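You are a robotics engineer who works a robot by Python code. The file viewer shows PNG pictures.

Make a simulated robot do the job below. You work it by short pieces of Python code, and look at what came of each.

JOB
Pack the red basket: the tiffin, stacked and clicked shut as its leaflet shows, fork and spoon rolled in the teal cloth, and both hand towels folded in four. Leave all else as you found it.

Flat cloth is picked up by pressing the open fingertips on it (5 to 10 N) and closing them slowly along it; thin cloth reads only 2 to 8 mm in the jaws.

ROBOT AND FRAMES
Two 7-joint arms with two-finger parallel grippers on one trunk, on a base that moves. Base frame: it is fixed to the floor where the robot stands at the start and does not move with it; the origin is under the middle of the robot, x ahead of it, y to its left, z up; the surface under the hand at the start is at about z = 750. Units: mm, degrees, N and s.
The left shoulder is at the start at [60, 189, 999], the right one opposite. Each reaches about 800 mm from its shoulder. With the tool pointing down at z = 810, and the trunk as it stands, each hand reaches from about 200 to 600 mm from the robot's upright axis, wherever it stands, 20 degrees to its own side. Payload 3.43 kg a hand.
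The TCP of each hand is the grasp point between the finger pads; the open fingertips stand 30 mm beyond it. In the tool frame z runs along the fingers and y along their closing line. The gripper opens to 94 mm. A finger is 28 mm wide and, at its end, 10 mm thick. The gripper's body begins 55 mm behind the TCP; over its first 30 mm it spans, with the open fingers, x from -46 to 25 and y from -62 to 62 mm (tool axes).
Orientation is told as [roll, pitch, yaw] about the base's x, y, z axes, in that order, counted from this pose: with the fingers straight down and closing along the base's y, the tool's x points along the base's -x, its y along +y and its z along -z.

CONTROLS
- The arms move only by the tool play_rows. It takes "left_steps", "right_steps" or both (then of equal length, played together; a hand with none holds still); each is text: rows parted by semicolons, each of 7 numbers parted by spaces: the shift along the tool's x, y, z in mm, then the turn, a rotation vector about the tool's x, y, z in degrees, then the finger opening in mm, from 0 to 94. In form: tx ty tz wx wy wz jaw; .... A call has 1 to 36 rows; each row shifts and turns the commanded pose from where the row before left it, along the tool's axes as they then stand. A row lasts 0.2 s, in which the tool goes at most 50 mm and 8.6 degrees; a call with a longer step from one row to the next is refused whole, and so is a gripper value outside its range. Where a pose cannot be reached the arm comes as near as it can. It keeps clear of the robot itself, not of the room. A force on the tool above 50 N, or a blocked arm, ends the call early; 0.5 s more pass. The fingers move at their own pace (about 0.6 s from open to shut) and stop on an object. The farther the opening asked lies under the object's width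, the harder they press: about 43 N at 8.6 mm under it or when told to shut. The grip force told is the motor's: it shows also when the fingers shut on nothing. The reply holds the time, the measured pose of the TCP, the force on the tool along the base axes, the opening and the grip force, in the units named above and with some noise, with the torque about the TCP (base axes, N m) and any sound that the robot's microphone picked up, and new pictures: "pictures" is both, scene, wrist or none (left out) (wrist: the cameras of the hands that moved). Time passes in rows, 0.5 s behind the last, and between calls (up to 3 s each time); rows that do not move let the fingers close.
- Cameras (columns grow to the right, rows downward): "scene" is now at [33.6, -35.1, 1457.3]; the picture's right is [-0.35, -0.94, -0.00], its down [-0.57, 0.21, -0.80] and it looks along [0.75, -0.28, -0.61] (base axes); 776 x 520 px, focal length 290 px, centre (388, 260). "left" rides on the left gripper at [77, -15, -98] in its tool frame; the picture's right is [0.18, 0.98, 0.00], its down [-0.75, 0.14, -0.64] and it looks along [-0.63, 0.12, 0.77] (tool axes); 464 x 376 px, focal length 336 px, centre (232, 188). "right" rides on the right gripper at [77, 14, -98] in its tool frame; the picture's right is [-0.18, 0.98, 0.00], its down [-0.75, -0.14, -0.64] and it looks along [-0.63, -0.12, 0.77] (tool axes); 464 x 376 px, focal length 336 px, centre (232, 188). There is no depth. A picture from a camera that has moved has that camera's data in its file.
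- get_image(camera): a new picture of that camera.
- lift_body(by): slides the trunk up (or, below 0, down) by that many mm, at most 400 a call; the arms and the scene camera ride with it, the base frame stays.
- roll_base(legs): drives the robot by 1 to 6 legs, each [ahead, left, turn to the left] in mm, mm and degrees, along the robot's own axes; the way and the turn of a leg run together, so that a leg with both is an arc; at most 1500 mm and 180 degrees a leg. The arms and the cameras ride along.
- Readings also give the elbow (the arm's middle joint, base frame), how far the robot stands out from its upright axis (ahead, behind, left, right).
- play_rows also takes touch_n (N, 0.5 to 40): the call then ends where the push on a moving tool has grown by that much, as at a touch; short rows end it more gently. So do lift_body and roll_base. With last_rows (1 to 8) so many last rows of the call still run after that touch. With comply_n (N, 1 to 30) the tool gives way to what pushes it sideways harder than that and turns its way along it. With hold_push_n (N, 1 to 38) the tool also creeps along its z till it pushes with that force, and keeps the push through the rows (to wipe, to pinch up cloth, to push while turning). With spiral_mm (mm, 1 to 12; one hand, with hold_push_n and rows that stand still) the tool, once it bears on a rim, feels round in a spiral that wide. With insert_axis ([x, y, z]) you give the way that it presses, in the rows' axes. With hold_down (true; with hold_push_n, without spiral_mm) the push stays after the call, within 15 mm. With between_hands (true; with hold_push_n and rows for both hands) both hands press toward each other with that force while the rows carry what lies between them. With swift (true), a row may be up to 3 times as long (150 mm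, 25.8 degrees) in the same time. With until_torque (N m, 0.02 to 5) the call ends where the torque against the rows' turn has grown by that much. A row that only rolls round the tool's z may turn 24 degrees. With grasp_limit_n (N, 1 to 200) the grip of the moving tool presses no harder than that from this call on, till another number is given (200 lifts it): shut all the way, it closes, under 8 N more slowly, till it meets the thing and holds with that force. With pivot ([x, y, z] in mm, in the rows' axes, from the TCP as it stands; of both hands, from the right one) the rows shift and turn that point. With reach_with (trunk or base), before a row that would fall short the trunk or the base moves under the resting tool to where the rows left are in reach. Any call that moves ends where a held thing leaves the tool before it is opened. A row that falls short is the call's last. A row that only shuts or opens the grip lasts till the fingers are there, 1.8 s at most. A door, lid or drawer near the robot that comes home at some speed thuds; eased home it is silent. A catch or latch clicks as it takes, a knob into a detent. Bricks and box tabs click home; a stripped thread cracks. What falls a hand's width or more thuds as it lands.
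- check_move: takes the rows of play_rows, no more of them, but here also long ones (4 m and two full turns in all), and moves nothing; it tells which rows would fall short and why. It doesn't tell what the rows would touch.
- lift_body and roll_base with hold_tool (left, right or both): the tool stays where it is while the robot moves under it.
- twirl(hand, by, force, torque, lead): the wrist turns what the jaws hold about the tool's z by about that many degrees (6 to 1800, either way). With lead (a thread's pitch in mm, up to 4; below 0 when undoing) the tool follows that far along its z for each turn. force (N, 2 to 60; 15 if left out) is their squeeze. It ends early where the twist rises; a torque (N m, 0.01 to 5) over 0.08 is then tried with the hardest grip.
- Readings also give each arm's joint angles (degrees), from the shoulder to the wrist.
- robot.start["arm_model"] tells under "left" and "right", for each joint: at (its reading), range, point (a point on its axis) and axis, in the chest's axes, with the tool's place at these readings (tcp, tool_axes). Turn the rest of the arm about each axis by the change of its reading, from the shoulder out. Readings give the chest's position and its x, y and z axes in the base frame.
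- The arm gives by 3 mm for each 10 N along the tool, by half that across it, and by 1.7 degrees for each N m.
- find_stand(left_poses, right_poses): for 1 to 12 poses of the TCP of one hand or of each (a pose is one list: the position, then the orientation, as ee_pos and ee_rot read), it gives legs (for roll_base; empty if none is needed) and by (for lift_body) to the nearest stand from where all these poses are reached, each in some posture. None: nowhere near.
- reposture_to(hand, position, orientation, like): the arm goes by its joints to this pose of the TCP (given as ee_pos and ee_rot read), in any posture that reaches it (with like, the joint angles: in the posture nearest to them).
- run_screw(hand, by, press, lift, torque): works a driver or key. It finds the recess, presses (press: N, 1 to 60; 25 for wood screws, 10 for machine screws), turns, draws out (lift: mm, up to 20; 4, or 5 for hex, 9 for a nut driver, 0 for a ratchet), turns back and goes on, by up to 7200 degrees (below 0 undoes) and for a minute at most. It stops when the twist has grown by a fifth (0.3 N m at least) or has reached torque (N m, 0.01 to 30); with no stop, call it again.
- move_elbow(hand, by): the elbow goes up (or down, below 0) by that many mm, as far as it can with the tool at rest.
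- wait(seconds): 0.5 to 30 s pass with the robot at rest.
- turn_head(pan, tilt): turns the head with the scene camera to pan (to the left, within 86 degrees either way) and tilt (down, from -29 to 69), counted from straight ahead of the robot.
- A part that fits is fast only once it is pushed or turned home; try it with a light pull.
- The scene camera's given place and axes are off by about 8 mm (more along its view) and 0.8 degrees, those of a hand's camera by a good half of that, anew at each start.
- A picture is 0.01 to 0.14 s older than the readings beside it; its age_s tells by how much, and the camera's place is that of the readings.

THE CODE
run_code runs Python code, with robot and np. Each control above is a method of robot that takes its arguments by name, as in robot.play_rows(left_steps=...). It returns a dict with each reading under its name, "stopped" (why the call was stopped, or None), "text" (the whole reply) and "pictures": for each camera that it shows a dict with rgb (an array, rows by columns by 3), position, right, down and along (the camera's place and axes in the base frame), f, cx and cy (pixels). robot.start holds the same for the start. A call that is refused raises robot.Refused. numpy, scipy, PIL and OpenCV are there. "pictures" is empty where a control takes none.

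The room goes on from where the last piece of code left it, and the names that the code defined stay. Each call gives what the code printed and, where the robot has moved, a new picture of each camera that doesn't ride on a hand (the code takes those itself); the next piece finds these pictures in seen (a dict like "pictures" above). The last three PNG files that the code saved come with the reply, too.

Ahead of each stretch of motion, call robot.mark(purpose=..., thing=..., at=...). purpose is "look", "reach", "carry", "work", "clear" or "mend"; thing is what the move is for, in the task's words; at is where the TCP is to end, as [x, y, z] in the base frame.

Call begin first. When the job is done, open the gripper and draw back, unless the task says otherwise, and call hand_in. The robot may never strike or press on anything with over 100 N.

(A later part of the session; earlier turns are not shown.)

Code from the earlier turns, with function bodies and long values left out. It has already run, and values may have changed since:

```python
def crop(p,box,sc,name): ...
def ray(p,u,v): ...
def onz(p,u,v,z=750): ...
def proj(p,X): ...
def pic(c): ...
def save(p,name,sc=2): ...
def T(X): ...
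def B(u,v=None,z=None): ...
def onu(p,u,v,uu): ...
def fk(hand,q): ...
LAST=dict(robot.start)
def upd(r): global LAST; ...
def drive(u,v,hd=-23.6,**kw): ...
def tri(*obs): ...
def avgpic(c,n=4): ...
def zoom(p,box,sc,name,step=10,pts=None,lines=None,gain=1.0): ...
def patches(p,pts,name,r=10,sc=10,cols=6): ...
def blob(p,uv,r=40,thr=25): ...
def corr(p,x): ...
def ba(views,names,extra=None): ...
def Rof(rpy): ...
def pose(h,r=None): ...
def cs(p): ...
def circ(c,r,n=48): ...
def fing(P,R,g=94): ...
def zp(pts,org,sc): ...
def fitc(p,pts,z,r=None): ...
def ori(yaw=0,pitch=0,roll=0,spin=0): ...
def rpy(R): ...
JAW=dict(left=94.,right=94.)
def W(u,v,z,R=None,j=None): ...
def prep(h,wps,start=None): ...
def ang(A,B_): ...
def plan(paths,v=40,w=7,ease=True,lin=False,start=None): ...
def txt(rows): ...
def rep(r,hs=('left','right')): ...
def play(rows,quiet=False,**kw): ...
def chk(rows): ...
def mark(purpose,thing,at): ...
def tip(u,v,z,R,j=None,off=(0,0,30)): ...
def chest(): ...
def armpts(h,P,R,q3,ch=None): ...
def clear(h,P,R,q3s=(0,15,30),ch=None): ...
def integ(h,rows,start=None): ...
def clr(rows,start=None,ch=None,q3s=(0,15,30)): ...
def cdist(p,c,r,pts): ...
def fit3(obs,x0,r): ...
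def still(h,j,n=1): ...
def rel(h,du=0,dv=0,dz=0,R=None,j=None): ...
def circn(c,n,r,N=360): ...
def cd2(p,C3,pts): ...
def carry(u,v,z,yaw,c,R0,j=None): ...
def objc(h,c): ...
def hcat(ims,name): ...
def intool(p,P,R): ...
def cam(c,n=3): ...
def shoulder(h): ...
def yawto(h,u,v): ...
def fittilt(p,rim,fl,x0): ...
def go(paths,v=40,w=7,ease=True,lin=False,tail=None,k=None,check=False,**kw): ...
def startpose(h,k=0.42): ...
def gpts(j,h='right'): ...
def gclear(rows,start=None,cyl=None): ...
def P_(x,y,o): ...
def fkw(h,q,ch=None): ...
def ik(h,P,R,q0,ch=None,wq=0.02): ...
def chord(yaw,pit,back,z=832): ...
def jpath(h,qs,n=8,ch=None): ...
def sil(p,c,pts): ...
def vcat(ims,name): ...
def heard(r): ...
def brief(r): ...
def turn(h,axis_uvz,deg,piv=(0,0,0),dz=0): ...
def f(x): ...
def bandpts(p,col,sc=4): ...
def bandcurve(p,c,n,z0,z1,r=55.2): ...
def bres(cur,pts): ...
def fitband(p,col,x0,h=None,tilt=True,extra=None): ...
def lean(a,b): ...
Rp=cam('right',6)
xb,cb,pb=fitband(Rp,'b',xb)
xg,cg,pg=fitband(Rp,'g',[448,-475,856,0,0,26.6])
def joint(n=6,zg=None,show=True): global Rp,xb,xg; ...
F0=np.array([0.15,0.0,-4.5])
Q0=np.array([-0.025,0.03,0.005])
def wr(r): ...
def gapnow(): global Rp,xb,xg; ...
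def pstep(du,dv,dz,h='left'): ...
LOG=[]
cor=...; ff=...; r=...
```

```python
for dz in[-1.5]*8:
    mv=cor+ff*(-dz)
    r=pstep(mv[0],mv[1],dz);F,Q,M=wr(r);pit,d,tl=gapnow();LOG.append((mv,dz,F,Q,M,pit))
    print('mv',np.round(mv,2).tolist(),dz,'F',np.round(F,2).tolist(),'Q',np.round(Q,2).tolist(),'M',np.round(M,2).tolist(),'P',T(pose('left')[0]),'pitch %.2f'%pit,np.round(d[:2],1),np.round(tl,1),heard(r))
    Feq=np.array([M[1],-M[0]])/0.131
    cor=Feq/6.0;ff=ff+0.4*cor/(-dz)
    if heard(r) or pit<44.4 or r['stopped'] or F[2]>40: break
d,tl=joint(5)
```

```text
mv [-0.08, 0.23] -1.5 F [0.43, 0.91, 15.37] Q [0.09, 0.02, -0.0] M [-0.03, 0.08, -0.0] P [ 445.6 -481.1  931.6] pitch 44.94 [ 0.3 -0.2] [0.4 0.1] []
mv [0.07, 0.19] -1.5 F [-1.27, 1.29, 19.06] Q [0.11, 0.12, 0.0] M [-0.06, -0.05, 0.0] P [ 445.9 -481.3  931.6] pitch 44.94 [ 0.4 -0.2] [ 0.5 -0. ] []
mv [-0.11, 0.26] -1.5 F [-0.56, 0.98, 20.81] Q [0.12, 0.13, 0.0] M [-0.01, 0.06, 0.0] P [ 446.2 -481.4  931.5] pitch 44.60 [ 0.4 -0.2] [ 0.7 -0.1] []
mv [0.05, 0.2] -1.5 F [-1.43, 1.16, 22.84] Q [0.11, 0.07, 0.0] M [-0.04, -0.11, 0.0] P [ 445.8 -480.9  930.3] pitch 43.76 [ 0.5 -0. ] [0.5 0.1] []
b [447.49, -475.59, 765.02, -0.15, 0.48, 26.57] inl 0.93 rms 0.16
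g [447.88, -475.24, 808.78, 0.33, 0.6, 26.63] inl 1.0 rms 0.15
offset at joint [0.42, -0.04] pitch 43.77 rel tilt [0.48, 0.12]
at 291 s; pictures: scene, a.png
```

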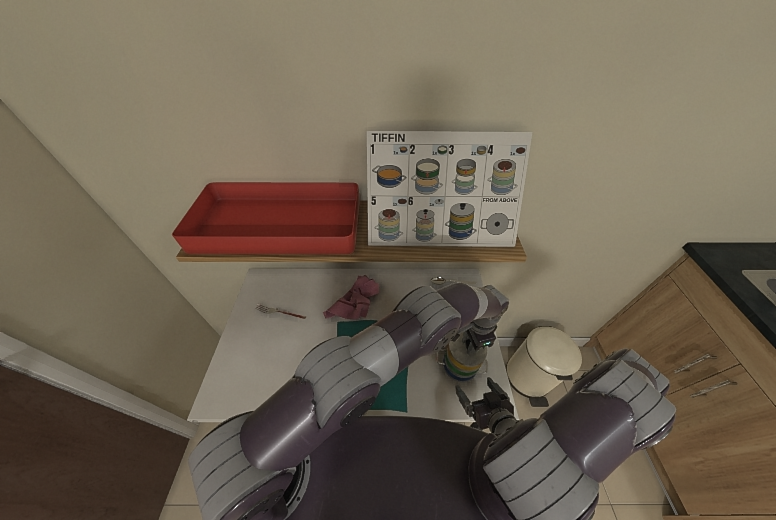

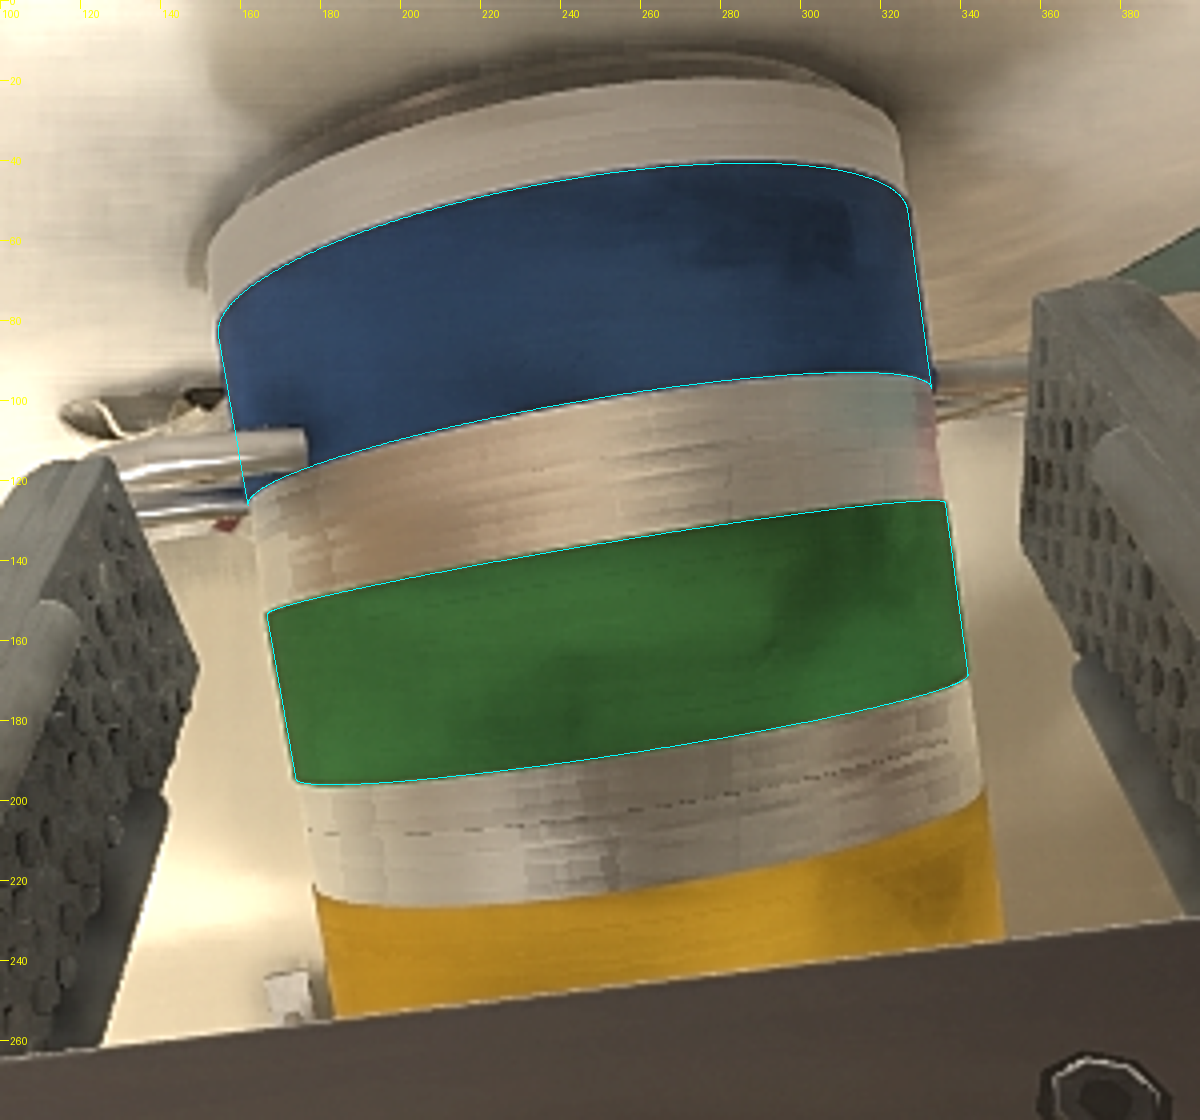

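```python
ff=np.array([-0.01,0.135])
for dz in[-2.6]*3:
    mv=cor+ff*(-dz)
    r=pstep(mv[0],mv[1],dz);F,Q,M=wr(r);pit,d,tl=gapnow();LOG.append((mv,dz,F,Q,M,pit))
    print('mv',np.round(mv,2).tolist(),dz,'F',np.round(F,2).tolist(),'Q',np.round(Q,2).tolist(),'M',np.round(M,2).tolist(),'P',T(pose('left')[0]),'pitch %.2f'%pit,np.round(d[:2],1),np.round(tl,1),heard(r))
    Feq=np.array([M[1],-M[0]])/0.131
    cor=Feq/8.0
    if heard(r) or r['stopped'] or F[2]>40: break
print(r['text'])
d,tl=joint(5)
```

```text
mv [-0.17, 0.4] -2.6 F [-0.22, 1.54, 26.99] Q [0.09, 0.09, 0.0] M [-0.11, 0.06, 0.0] P [ 445.8 -480.9  930.3] pitch 43.76 [0.6 0. ] [0.4 0.1] []
mv [0.03, 0.45] -2.6 F [-0.77, 3.33, 32.57] Q [0.1, 0.09, 0.0] M [-0.33, -0.01, 0.0] P [ 445.8 -480.9  930.3] pitch 43.77 [ 0.5 -0.1] [0.4 0.1] []
mv [-0.04, 0.67] -2.6 F [-1.24, 2.73, 36.95] Q [0.1, 0.05, 0.02] M [-0.26, -0.12, 0.02] P [ 445.8 -480.8  930.2] pitch 43.80 [ 0.4 -0.1] [0.4 0.1] []
time: 293.9
left_ee_pos: [216.0, -619.1, 930.2]
left_ee_rot: [0.1, -0.6, -98.2]
left_ft_force: [0.1, 3.1, 32.4]
left_mean force: [0.1, 2.94, 32.45]
left_ft_torque: [0.1, 0.04, 0.02]
left_finger_gap: 24.4
left_gripper_force: 42.9
left_joint angles: [-51.5, 70.3, 10.1, 51.0, 0.3, 48.0, -23.3]
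left_elbow: [158.9, -399.1, 1288.0]
right_ee_pos: [111.3, -595.9, 823.2]
right_ee_rot: [0.1, -54.8, -8.7]
right_ft_force: [0.2, 0.5, 0.2]
right_mean force: [0.22, 0.48, 0.14]
right_ft_torque: [-0.03, 0.05, -0.06]
right_finger_gap: 90.1
right_gripper_force: 0.1
right_joint angles: [58.0, 82.9, 32.0, 107.9, -53.9, -74.8, -42.2]
right_elbow: [-29.9, -727.9, 1163.9]
left joints allow a turn about the tool's z of: [150.0, -190.0]
trunk travel left (down, up): [-814.0, 176.0]
robot x, y, heading: [-53.2, -246.5, -23.5]
stands out: [450.0, 260.0, 280.0, 510.0]
chest position: [-52.9, -246.5, 1242.1]
chest axes: [[0.9166, -0.3997, 0.0013], [0.3997, 0.9166, 0.0003], [-0.0013, 0.0002, 1.0]]
head pan, tilt: [-0.1, 48.0]
stops so far: 1, the hardest at 79 N
b [447.45, -475.73, 765.18, -0.1, 0.49, 26.54] inl 0.93 rms 0.15
g [447.92, -475.37, 808.96, 0.31, 0.57, 26.64] inl 1.0 rms 0.14
offset at joint [0.48, -0.03] pitch 43.78 rel tilt [0.42, 0.09]
at 294 s; pictures: scene, a.png
```

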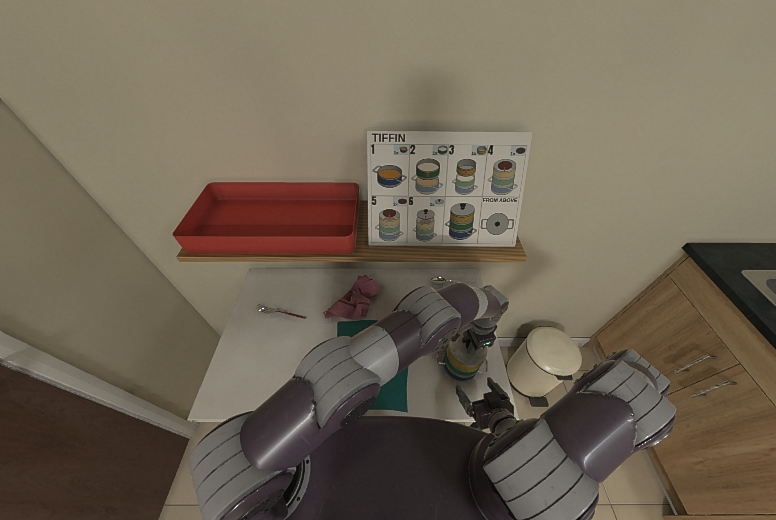

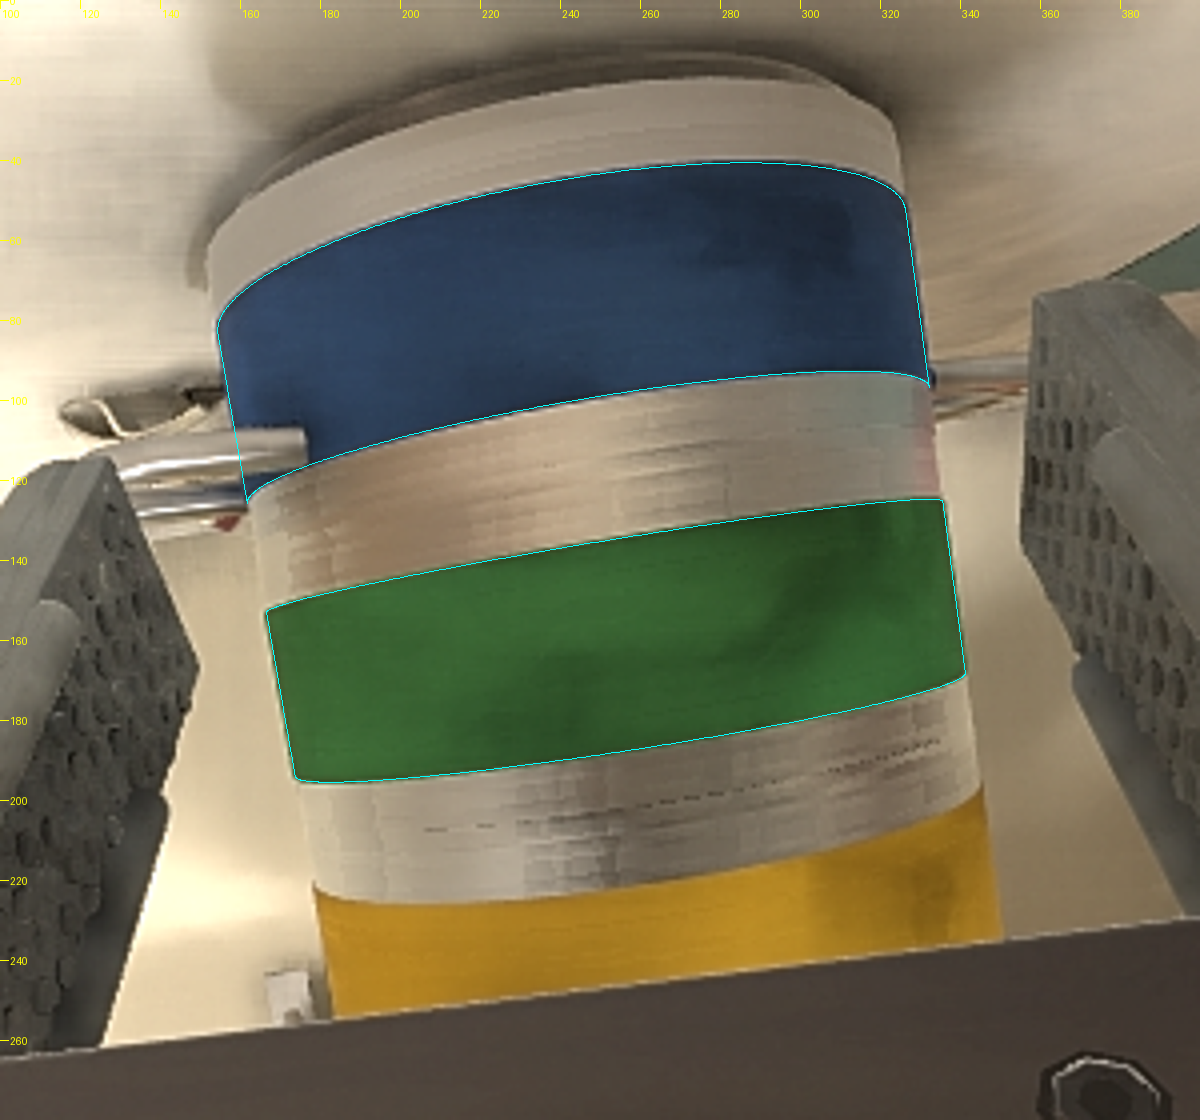

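```python
def lstep(du,dv,dz):
    global cor,F,Q,M,pit
    r=pstep(du,dv,dz);F,Q,M=wr(r);pit,d,tl=gapnow();LOG.append(((du,dv),dz,F,Q,M,pit))
    print('mv',np.round([du,dv],2).tolist(),dz,'F',np.round(F,2).tolist(),'Q',np.round(Q,2).tolist(),'M',np.round(M,2).tolist(),'P',T(pose('left')[0]),'pitch %.2f zb %.2f'%(pit,xb[2]),np.round(d[:2],1),np.round(tl,1),heard(r))
    cor=np.array([M[1],-M[0]])/0.131/8.0
    return r
ff=np.array([-0.03,0.155])
for dz in(8,6.5,2.2,1.2,1.2):
    mv=cor-ff*dz;r=lstep(mv[0],mv[1],dz)
    if heard(r): break
```

```text
mv [0.13, -0.99] 8 F [-0.32, 0.95, 21.67] Q [-0.02, -0.1, 0.0] M [-0.14, -0.15, 0.0] P [ 445.8 -480.9  930.2] pitch 43.69 zb 765.11 [ 0.5 -0. ] [0.5 0.1] []
mv [0.06, -0.87] 6.5 F [-1.5, -0.47, 8.12] Q [-0.07, -0.17, 0.0] M [-0.01, -0.37, 0.0] P [ 445.8 -480.9  930.2] pitch 43.75 zb 765.21 [ 0.5 -0. ] [0.4 0.2] []
mv [-0.28, -0.34] 2.2 F [0.62, -1.12, 4.2] Q [-0.09, -0.19, -0.02] M [0.06, -0.11, -0.02] P [ 445.6 -480.6  930.3] pitch 43.64 zb 765.24 [0.2 0.4] [0.6 0.2] []
mv [-0.07, -0.24] 1.2 F [0.44, -0.19, 1.82] Q [-0.01, -0.15, 0.02] M [0.02, -0.1, 0.02] P [ 445.4 -480.7  930.5] pitch 43.82 zb 765.13 [-0.3  0.3] [0.6 0.1] []
mv [-0.06, -0.2] 1.2 F [0.12, -0.01, 1.13] Q [0.07, -0.15, 0.02] M [0.07, -0.14, 0.02] P [ 445.2 -481.1  931.6] pitch 45.22 zb 765.00 [-0.   0.4] [ 0.6 -0.1] []
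at 299 s; pictures: scene
```

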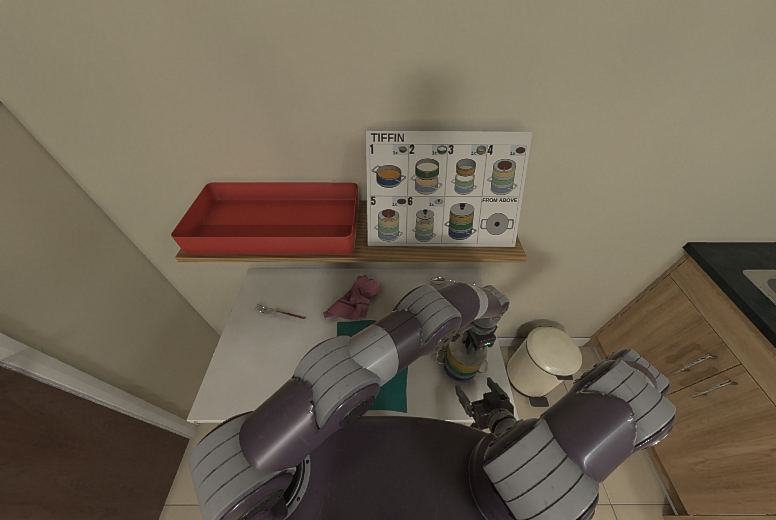

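```python
mark('mend','tiffin',(445.6,-481.2,931))
r=go({'left':[W(445.3,-481.3,950,ori(-75))]},v=9,ease=False,quiet=True);brief(r)
r=go({'left':[W(445.3,-481.3,938,ori(-75)),W(445.3,-481.3,925,ori(-75))]},v=[5,2.2],ease=False,lin=True,touch_n=4,quiet=True);brief(r)
r=play(still('left',33,1),quiet=True);brief(r)
d,tl=joint(5,zg=810)
xy,cy_,py=fitband(Rp,'y',[xg[0],xg[1],xg[2]+44,0.3,0.4,26.6],h=26.6,tilt=False)
```

```text
left [ 445.4 -481.5  950.2] F [-0.1 -0.1 -4.3] Tq [-0.01, -0.0, -0.01] gap 24.4 |  right [ 342.6 -502.1  822.3] F [0.1 0.6 0.3] Tq [-0.06, 0.05, -0.07] gap 90.1 |[] 
  left [ 445.7 -481.7  931.7] F [-0.2  0.1 -2.4] Tq [-0.05, -0.02, 0.0] gap 24.4 |  right [ 342.6 -502.1  822.2] F [0.2 0.4 0.3] Tq [-0.04, 0.05, -0.03] gap 90.1 |[] stopped in row 8 (left hand): the force on the tool changed by as much as was asked; the commanded pose now lies on the row's line, as far along as the tool got
  left [ 445.6 -480.6  931.9] F [ 0.   0.1 -0.6] Tq [-0.02, 0.04, 0.0] gap 33.3 |  right [ 342.5 -502.1  822.3] F [0.1 0.4 0.2] Tq [-0.04, 0.02, -0.04] gap 90.1 |[] 
b [447.13, -475.75, 765.11, -0.16, 0.44, 26.54] inl 0.93 rms 0.18
g [447.36, -475.36, 810.16, 0.27, 0.59, 26.69] inl 1.0 rms 0.16
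offset at joint [0.28, 0.03] pitch 45.05 rel tilt [0.43, 0.15]
code122:18: RuntimeWarning: invalid value encountered in arccos
  e=o-(o@n)*n;D=np.linalg.norm(e);e/=D;f=np.cross(n,e);am=np.arccos(r/D)
Traceback (most recent call last):
  File "code130", line 6, in <module>
    xy,cy_,py=fitband(Rp,'y',[xg[0],xg[1],xg[2]+44,0.3,0.4,26.6],h=26.6,tilt=False)
              ~~~~~~~^^^^^^^^^^^^^^^^^^^^^^^^^^^^^^^^^^^^^^^^^^^^^^^^^^^^^^^^^^^^^^
  File "code122", line 32, in fitband
    s=least_squares(f,x,loss='cauchy',f_scale=fs,diff_step=None,x_scale=1);x=s.x
  File "code122", line 29, in f
    return bres(bandcurve(p,x[:3],n,0,h or x[5]),pts)
  File "code122", line 23, in bres
    d,i=cKDTree(A).query(pts);w=pts-A[i];e=w[:,0]*Tn[i,1]-w[:,1]*Tn[i,0]
        ~~~~~~~^^^
ValueError: data must be finite, check for nan or inf values
at 302 s; pictures: scene, a.png
```

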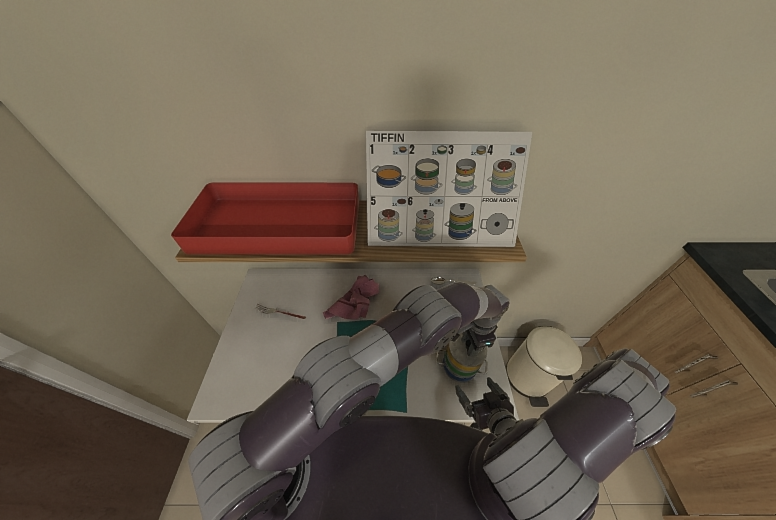

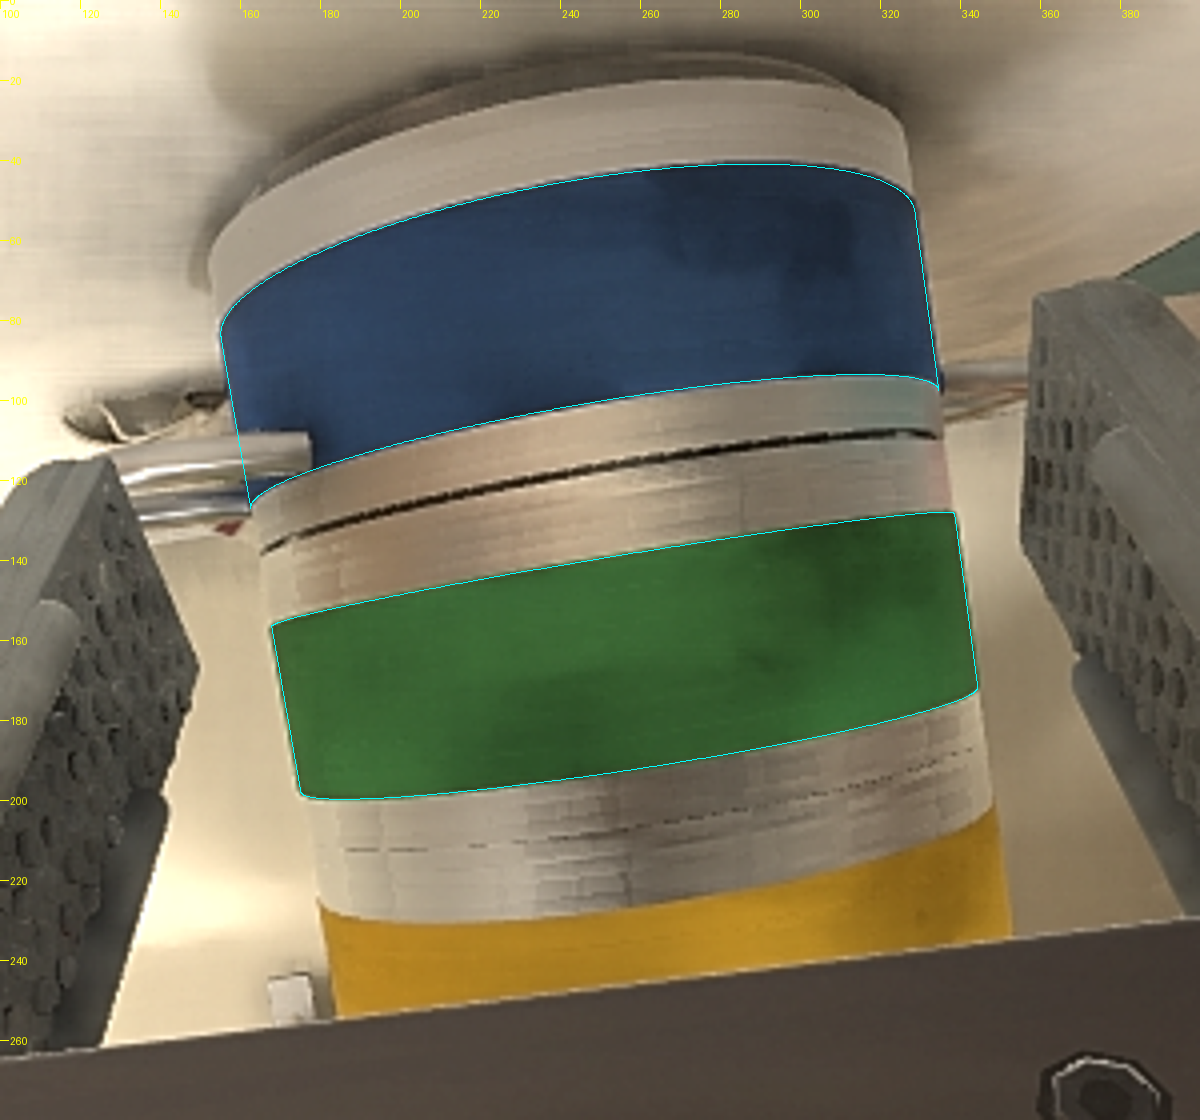

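```python
mark('work','tiffin',(445.6,-481,930))
R=pose('left')[1]
rows=[list(R.T@B(ff[0]*s,ff[1]*s,-s))+[0,0,0,33] for s in(12,6)]+[[0]*6+[33]]*3
r=play({'left':rows});brief(r)
d,tl=joint(5,zg=810)
```

```text
left uvz [ 446.4 -482.1  930.1] rot [  0.   -0.2 -75.2] F [-0.8  0.3  3.1] Tq [0.0, 0.04, 0.0] gap 33.3 grip 0.0 q [-51.7, 70.0, 10.3, 51.1, 0.2, 48.4, -23.6] elb [ 304.3 -302.5 1288.9]
  >> left joints allow a turn about the tool's z of: [150.0, -190.0]
  >> stops so far: 2, the hardest at 79 N
  >> stopped in row 3 (left hand): the force on the tool passed its limit at 50 N (the readings are from after the stop); the commanded pose is now the measured one
STOPPED stopped in row 3 (left hand): the force on the tool passed its limit at 50 N (the readings are from after the stop); the commanded pose is now the measured one
  left [ 446.4 -482.1  930.1] F [-0.8  0.3  3.1] Tq [0.0, 0.04, 0.0] gap 33.3 |  right [ 342.7 -502.3  822. ] F [0.2 0.6 0.4] Tq [-0.06, 0.06, -0.06] gap 90.1 |[] stopped in row 3 (left hand): the force on the tool passed its limit at 50 N (the readings are from after the stop); the commanded pose is now the measured one
b [447.08, -475.64, 765.24, -0.2, 0.43, 26.56] inl 0.92 rms 0.15
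g [447.15, -475.39, 808.92, 0.37, 0.57, 26.64] inl 1.0 rms 0.14
offset at joint [0.12, -0.1] pitch 43.68 rel tilt [0.56, 0.14]
at 303 s; hardest force stop 50 N; pictures: scene, a.png
```

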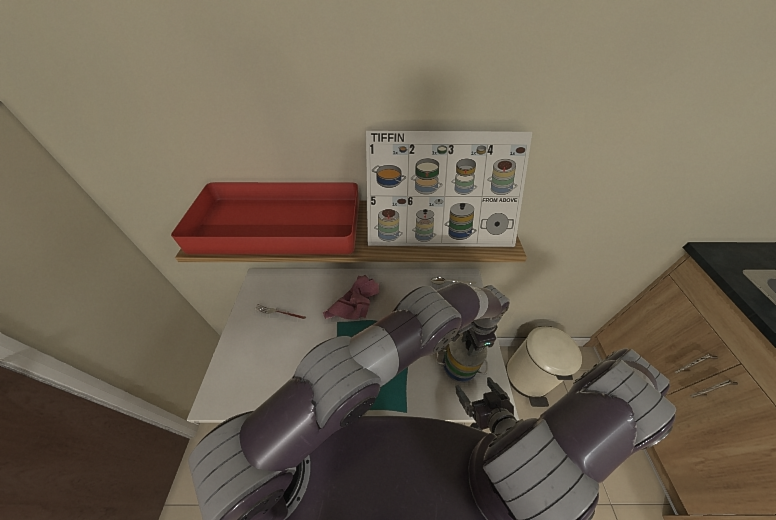

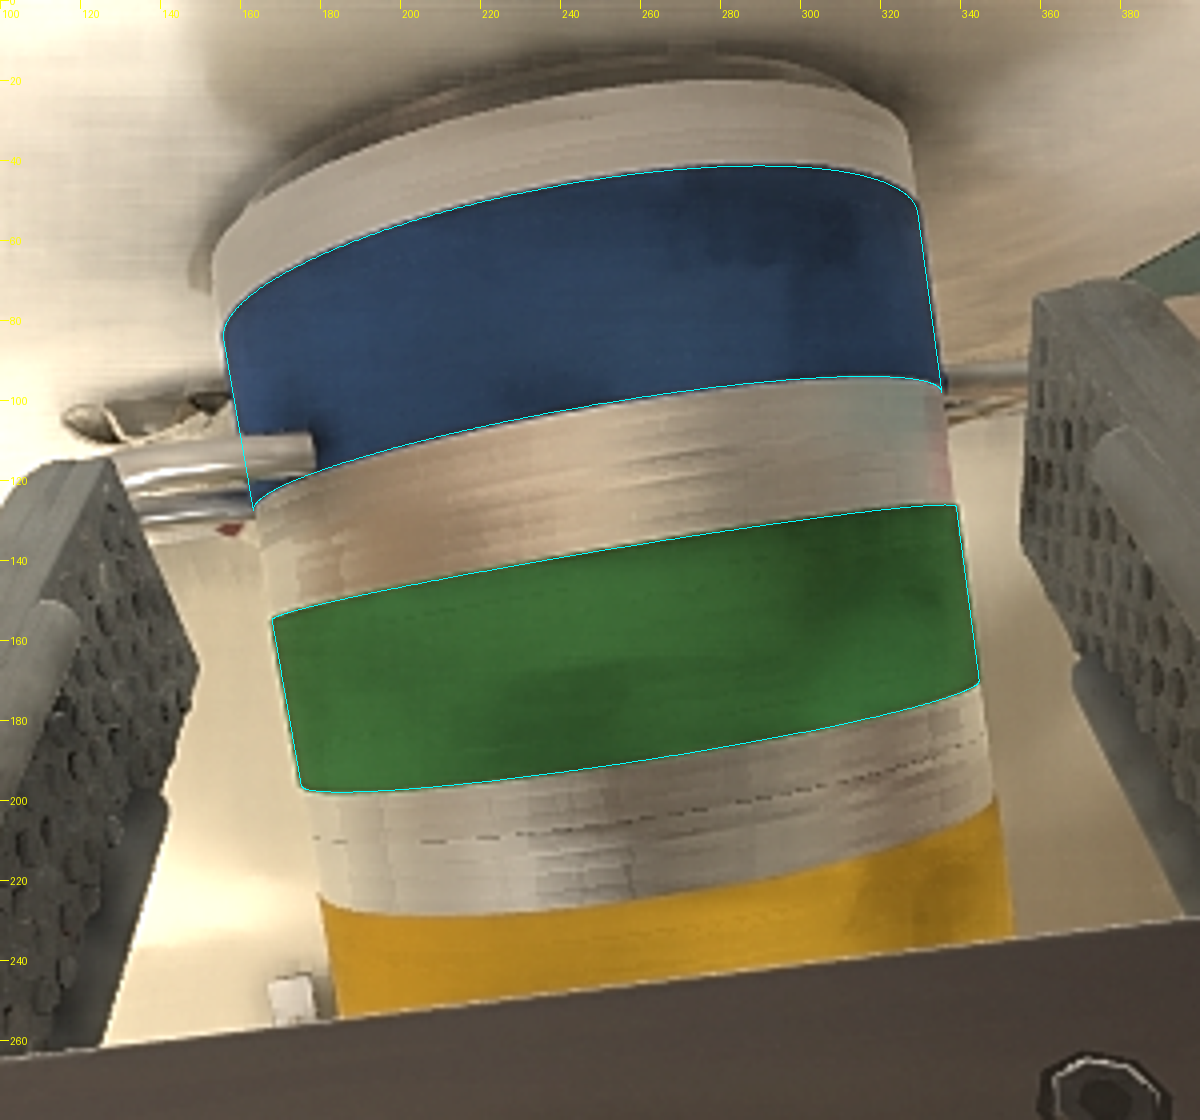

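```python
SCr=np.array([447.1,-475.6]);OFFL=np.array([-1.6,-5.4,4.0])
def vee(h,yaw,pit,back=0,zc=826,j=94,c=None):
    c=np.r_[(SCr if c is None else c),zc]+(OFFL if h=='left' else 0);R=ori(yaw,pit);a=np.array([np.cos(np.radians(yaw)),np.sin(np.radians(yaw)),0])
    q=c-a*(28.6+back)
    return (B(*q)-R@np.array([-12,0,29.]),R,j)
for yr in(40,50,60,70):
  for pit in(45,55,65):
    o=[]
    for h,yw in(('right',yr),('left',yr-180)):
        P,R,_=vee(h,yw,pit);best=None
        for q0 in([LAST[h+'_joint angles']]+([[-40,60,20,70,s*60,-60,t] for s in(-1,1) for t in(-40,40)] if h=='left' else [])):
            q,e=ik(h,P,R,q0)
            if best is None or e<best[1]-0.3: best=(q,e)
        o.append((h,np.round(best[0]).astype(int).tolist(),round(best[1],1),np.round(clear(h,P,R,(0,15,30),None)).tolist()))
    print(yr,pit,o)
```

```text
40 45 [('right', [43, 72, 20, 108, -65, -51, -27], 0.0, [204.0, 357.0]), ('left', [-31, 114, -12, 20, -137, -75, 55], 19.1, [29.0, 623.0])]
40 55 [('right', [49, 79, 20, 102, -75, -58, -25], 0.0, [227.0, 380.0]), ('left', [-29, 117, -12, 20, -129, -77, 51], 33.0, [44.0, 645.0])]
40 65 [('right', [53, 86, 19, 95, -84, -65, -22], 0.0, [249.0, 409.0]), ('left', [-27, 119, -12, 20, -122, -80, 48], 47.9, [61.0, 668.0])]
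50 45 [('right', [43, 73, 16, 104, -80, -46, -19], 0.0, [199.0, 382.0]), ('left', [-30, 110, -8, 26, -132, -71, 56], 0.2, [42.0, 592.0])]
50 55 [('right', [48, 80, 16, 98, -89, -54, -16], 0.0, [218.0, 407.0]), ('left', [-27, 118, -12, 20, -125, -76, 54], 11.4, [57.0, 612.0])]
50 65 [('right', [52, 87, 15, 90, -97, -63, -13], 0.0, [236.0, 436.0]), ('left', [-26, 121, -12, 20, -117, -79, 50], 25.4, [75.0, 633.0])]
60 45 [('right', [43, 75, 12, 100, -96, -44, -10], 0.0, [189.0, 409.0]), ('left', [-30, 93, 1, 51, 60, 55, -135], 0.1, [47.0, 561.0])]
60 55 [('right', [47, 81, 12, 92, -103, -54, -6], 0.0, [204.0, 435.0]), ('left', [-27, 102, -1, 40, -116, -65, 43], 0.1, [59.0, 577.0])]
60 65 [('right', [50, 88, 11, 84, -108, -64, -3], 0.0, [219.0, 464.0]), ('left', [-25, 122, -12, 20, -112, -77, 51], 2.3, [93.0, 597.0])]
70 45 [('right', [41, 77, 9, 94, -111, -45, 0], 0.0, [175.0, 436.0]), ('left', [-30, 73, 52, 14, 62, 52, -126], 0.0, [66.0, 530.0])]
70 55 [('right', [44, 83, 9, 85, -116, -56, 2], 0.0, [186.0, 463.0]), ('left', [-27, 91, 7, 56, -101, -56, 32], 0.0, [72.0, 543.0])]
70 65 [('right', [47, 91, 8, 76, -119, -67, 5], 0.0, [198.0, 493.0]), ('left', [-25, 100, 5, 47, -98, -66, 31], 0.0, [85.0, 562.0])]
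at 303 s; pictures: none, as the robot has not moved
```

```python
mark('mend','tiffin',(445.5,-481.3,948))
r=go({'left':[W(445.5,-481.3,930.6,ori(-75),33)]},v=3,ease=False,tail=[0],quiet=True)
r=go({'left':[W(445.4,-481.3,949,ori(-75))]},v=6.5,ease=False,tail=[None],quiet=True);brief(r)
d,tl=joint(4,zg=828)
```

```text
left [ 445.2 -480.7  948.4] F [ 0.1 -0.3 -4.7] Tq [0.02, 0.01, 0.0] gap 24.4 |  right [ 342.5 -502.   822.3] F [0.1 0.7 0.5] Tq [-0.08, 0.08, -0.07] gap 90.1 |[] 
b [447.22, -475.61, 765.05, -0.13, 0.44, 26.54] inl 0.92 rms 0.17
g [447.22, -474.49, 827.04, 0.44, 0.51, 26.68] inl 1.0 rms 0.15
offset at joint [0.04, 0.63] pitch 62.00 rel tilt [0.57, 0.07]
at 305 s; pictures: scene, a.png
```

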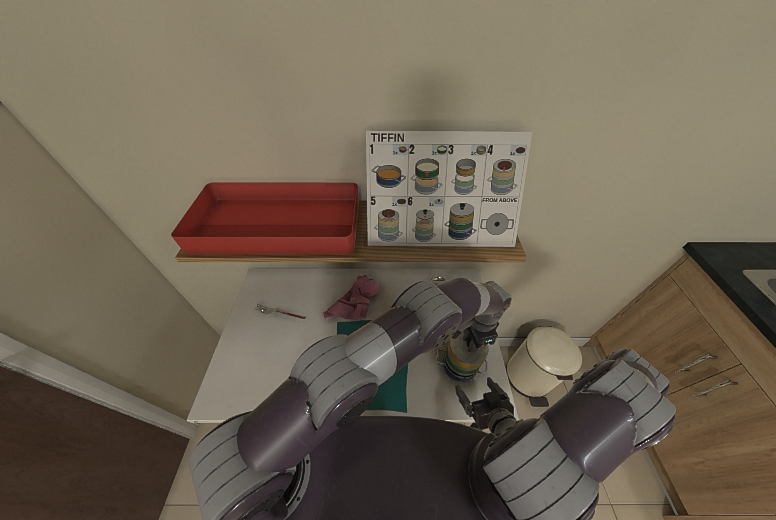

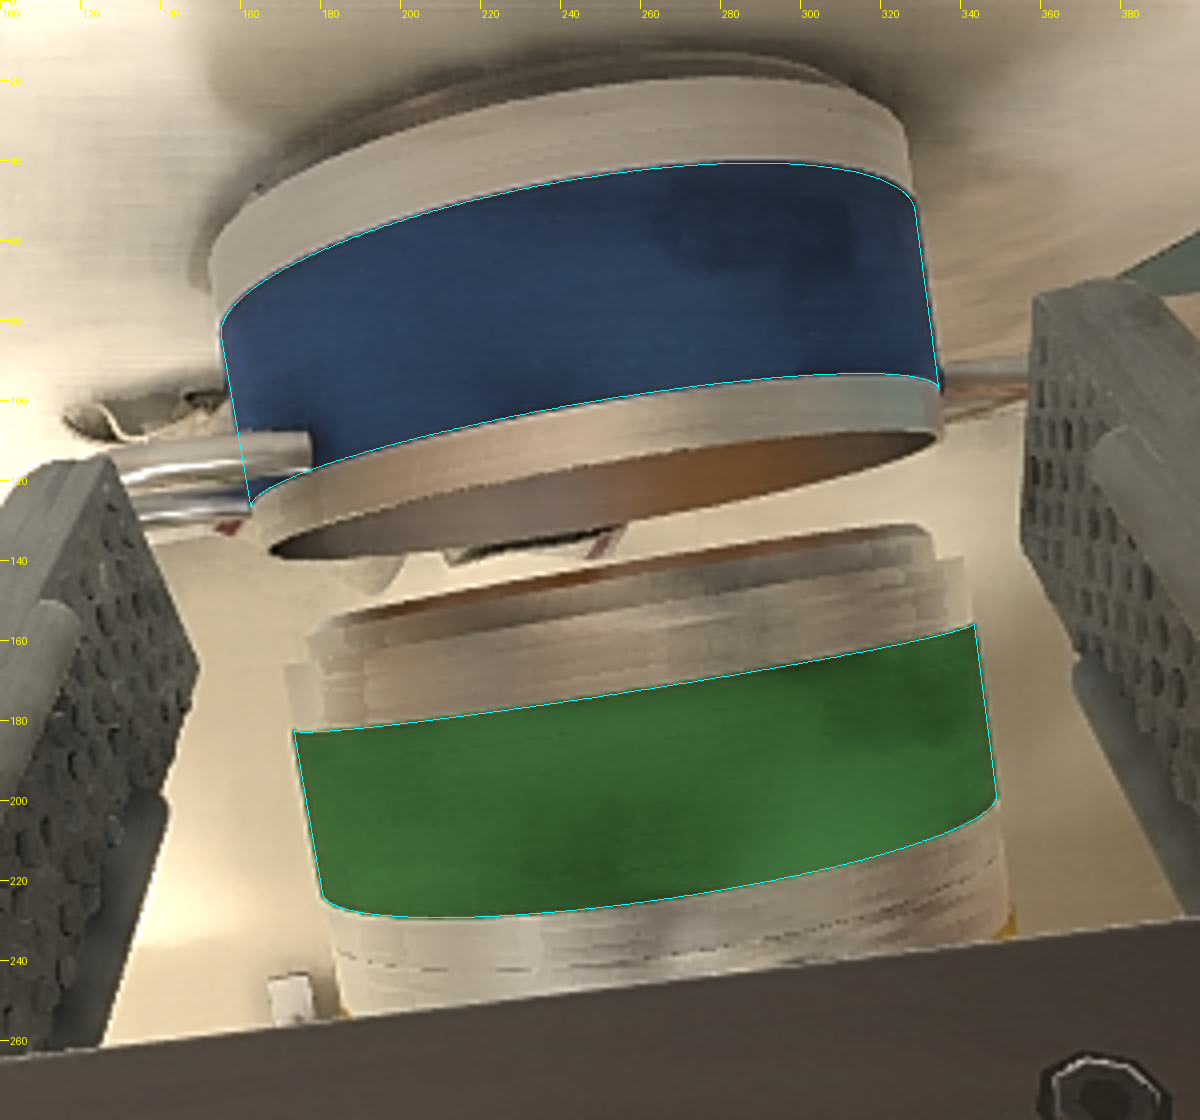

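```python
r=go({'left':[W(445.4,-481.3,938,ori(-75)),W(445.4,-481.3,925,ori(-75))]},v=[5,2.2],ease=False,lin=True,touch_n=4,quiet=True);brief(r)
r=play(still('left',40,1),quiet=True)
d,tl=joint(4,zg=810)
SCr=(xb[:2]+np.array([0,0.3]))
pl=[W(446,-478,962,ori(-78),70),W(458,-440,965,ori(-92,12),94),vee('left',-107,32,24,880),vee('left',-110,40,12)]
pr=[vee('right',22,55,40,828),vee('right',40,54,38,838),vee('right',60,52,28,836),vee('right',70,50,12)]
rows=plan({'left':pl,'right':pr},v=30,w=7)
chk(rows);clr(rows);gclear(rows,cyl=[[SCr[0],SCr[1]-2,55,895],[SCr[0],SCr[1]-2,13,925],[SCr[0],SCr[1]-65,24,796],[SCr[0],SCr[1]+65,24,796]])
```

```text
left [ 445.7 -482.   932. ] F [ 0.2 -0.  -3.7] Tq [-0.07, 0.03, 0.02] gap 24.4 |  right [ 342.6 -502.   822.3] F [0.  0.7 0.4] Tq [-0.07, 0.06, -0.06] gap 90.1 |[] stopped in row 7 (left hand): the force on the tool changed by as much as was asked; the commanded pose now lies on the row's line, as far along as the tool got
b [447.09, -475.69, 765.08, -0.11, 0.42, 26.56] inl 0.93 rms 0.16
g [447.46, -475.2, 810.21, 0.3, 0.57, 26.69] inl 1.0 rms 0.16
offset at joint [0.39, 0.13] pitch 45.13 rel tilt [0.41, 0.14]
11 rows: every row is in reach
left clear min 51 at row 8 of 11, end 61; wrist dist max 545
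right clear min 188 at row 10 of 11, end 188; wrist dist max 453
left gap to stack per row [11, 22, 25, 28, 32, 28, 16, 10, 9, 5, 3] lowest 813
right gap to stack per row [27, 22, 20, 21, 20, 18, 17, 15, 12, 7, 4] lowest 806
at 308 s; pictures: scene, a.png
```

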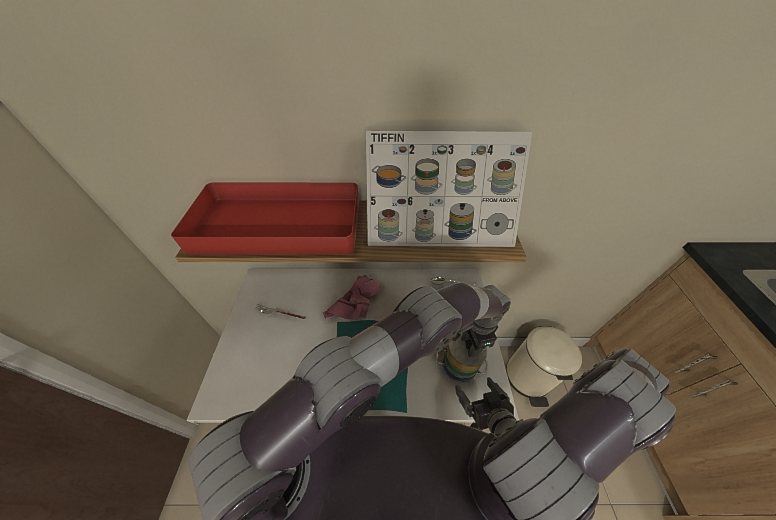

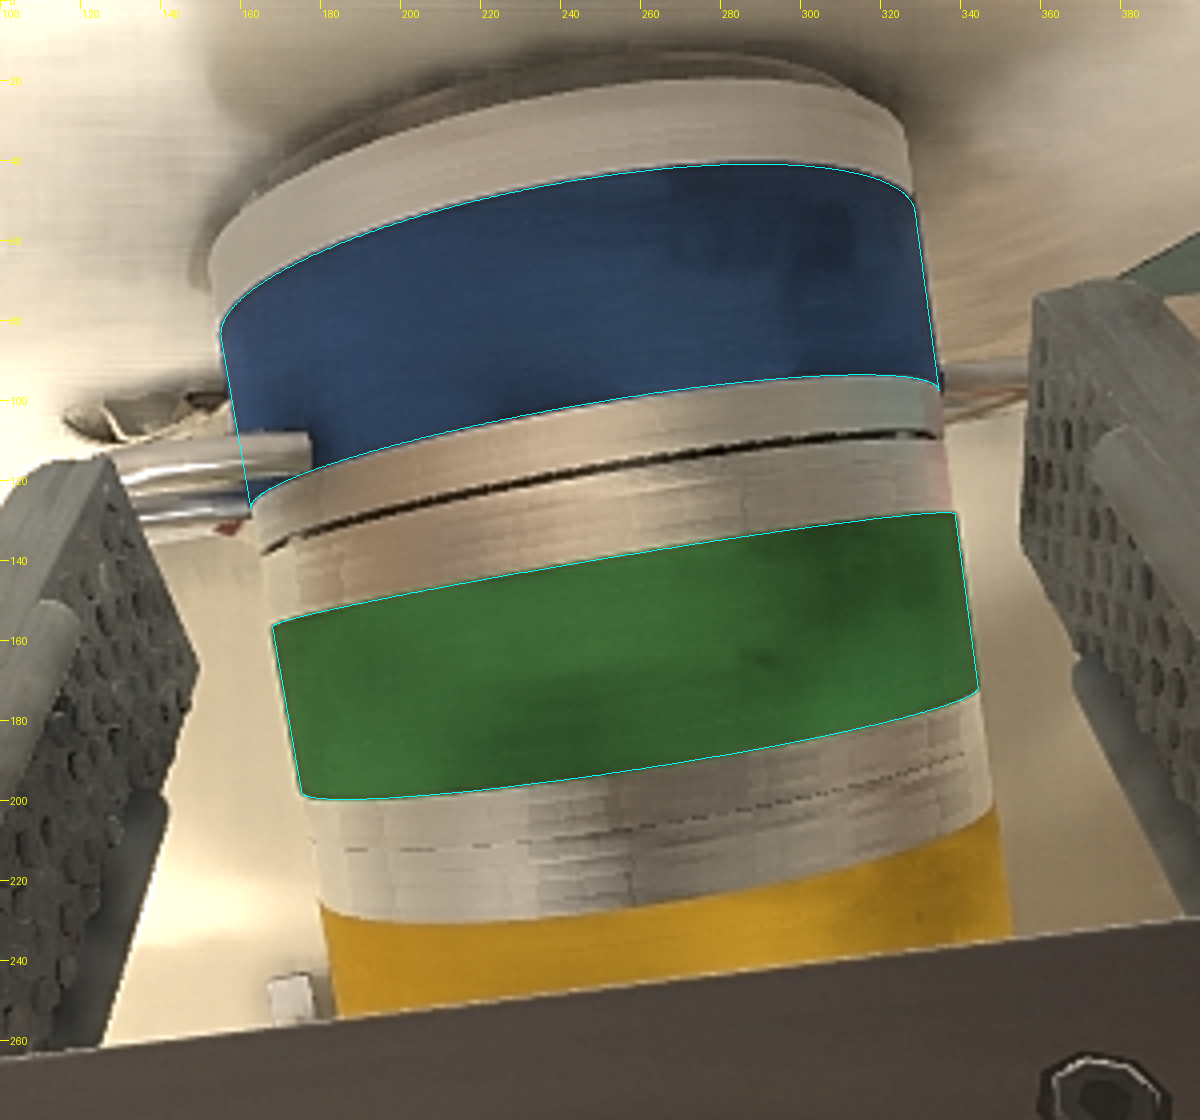

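```python
pl=[W(446,-478,964,ori(-78),70),W(458,-436,968,ori(-92,12),94),vee('left',-107,32,32,880),vee('left',-110,40,21)]
pr=[vee('right',22,55,42,828),vee('right',40,54,40,838),vee('right',60,52,33,836),vee('right',70,50,21)]
mark('mend','green tiffin tier',T(pr[-1][0]))
r=go({'left':pl,'right':pr},v=28,w=6,check=True,tail=[None,None])
Lp=cam('left',5);Rp=cam('right',5)
ims=[]
for p_,h in((Lp,'left'),(Rp,'right')):
    o=OFFL if h=='left' else np.zeros(3)
    x1,c1,_=fitband(p_,'g',np.r_[np.r_[SCr,810]+o,0,0,26.6],h=26.6)
    ims.append(zoom(p_,(0,0,464,376),2,None,step=40,gain=1.4,lines=c1));globals()['xg_'+h]=x1
hcat(ims,'a.png')
```

```text
left clear min 48 at row 9 of 12, end 58; wrist dist max 546
right clear min 195 at row 11 of 12, end 195; wrist dist max 456
left uvz [ 471.4 -407.7  844.5] rot [   0.2  -40.3 -110.1] F [1.1 0.  0. ] Tq [-0.01, 0.12, -0.09] gap 94.1 grip 0.1 q [-29.1, 70.7, 35.5, 43.1, 65.0, 44.8, -134.9] elb [ 367.8 -199.4 1217. ]
right uvz [ 420.3 -550.4  835.9] rot [ -0.1 -50.   70.1] F [0.6 0.1 0.6] Tq [-0.07, 0.09, 0.06] gap 94.1 grip 0.0 q [45.9, 81.4, 6.2, 90.0, -117.5, -51.0, 2.5] elb [ 332.6 -663.3 1237.9]
  >> left_mean force: [1.03, -0.65, -0.04]
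  >> right_mean force: [0.74, -0.08, 0.55]
  >> left joints allow a turn about the tool's z of: [50.0, -310.0]
  >> right joints allow a turn about the tool's z of: [170.0, -180.0]
  >> stops so far: 2, the hardest at 79 N
g [446.05, -483.78, 817.56, -0.16, 1.27, 26.6] inl 0.93 rms 0.24
g [448.1, -474.07, 811.35, -0.43, 0.59, 26.6] inl 1.0 rms 0.2
at 311 s; pictures: scene, a.png
```

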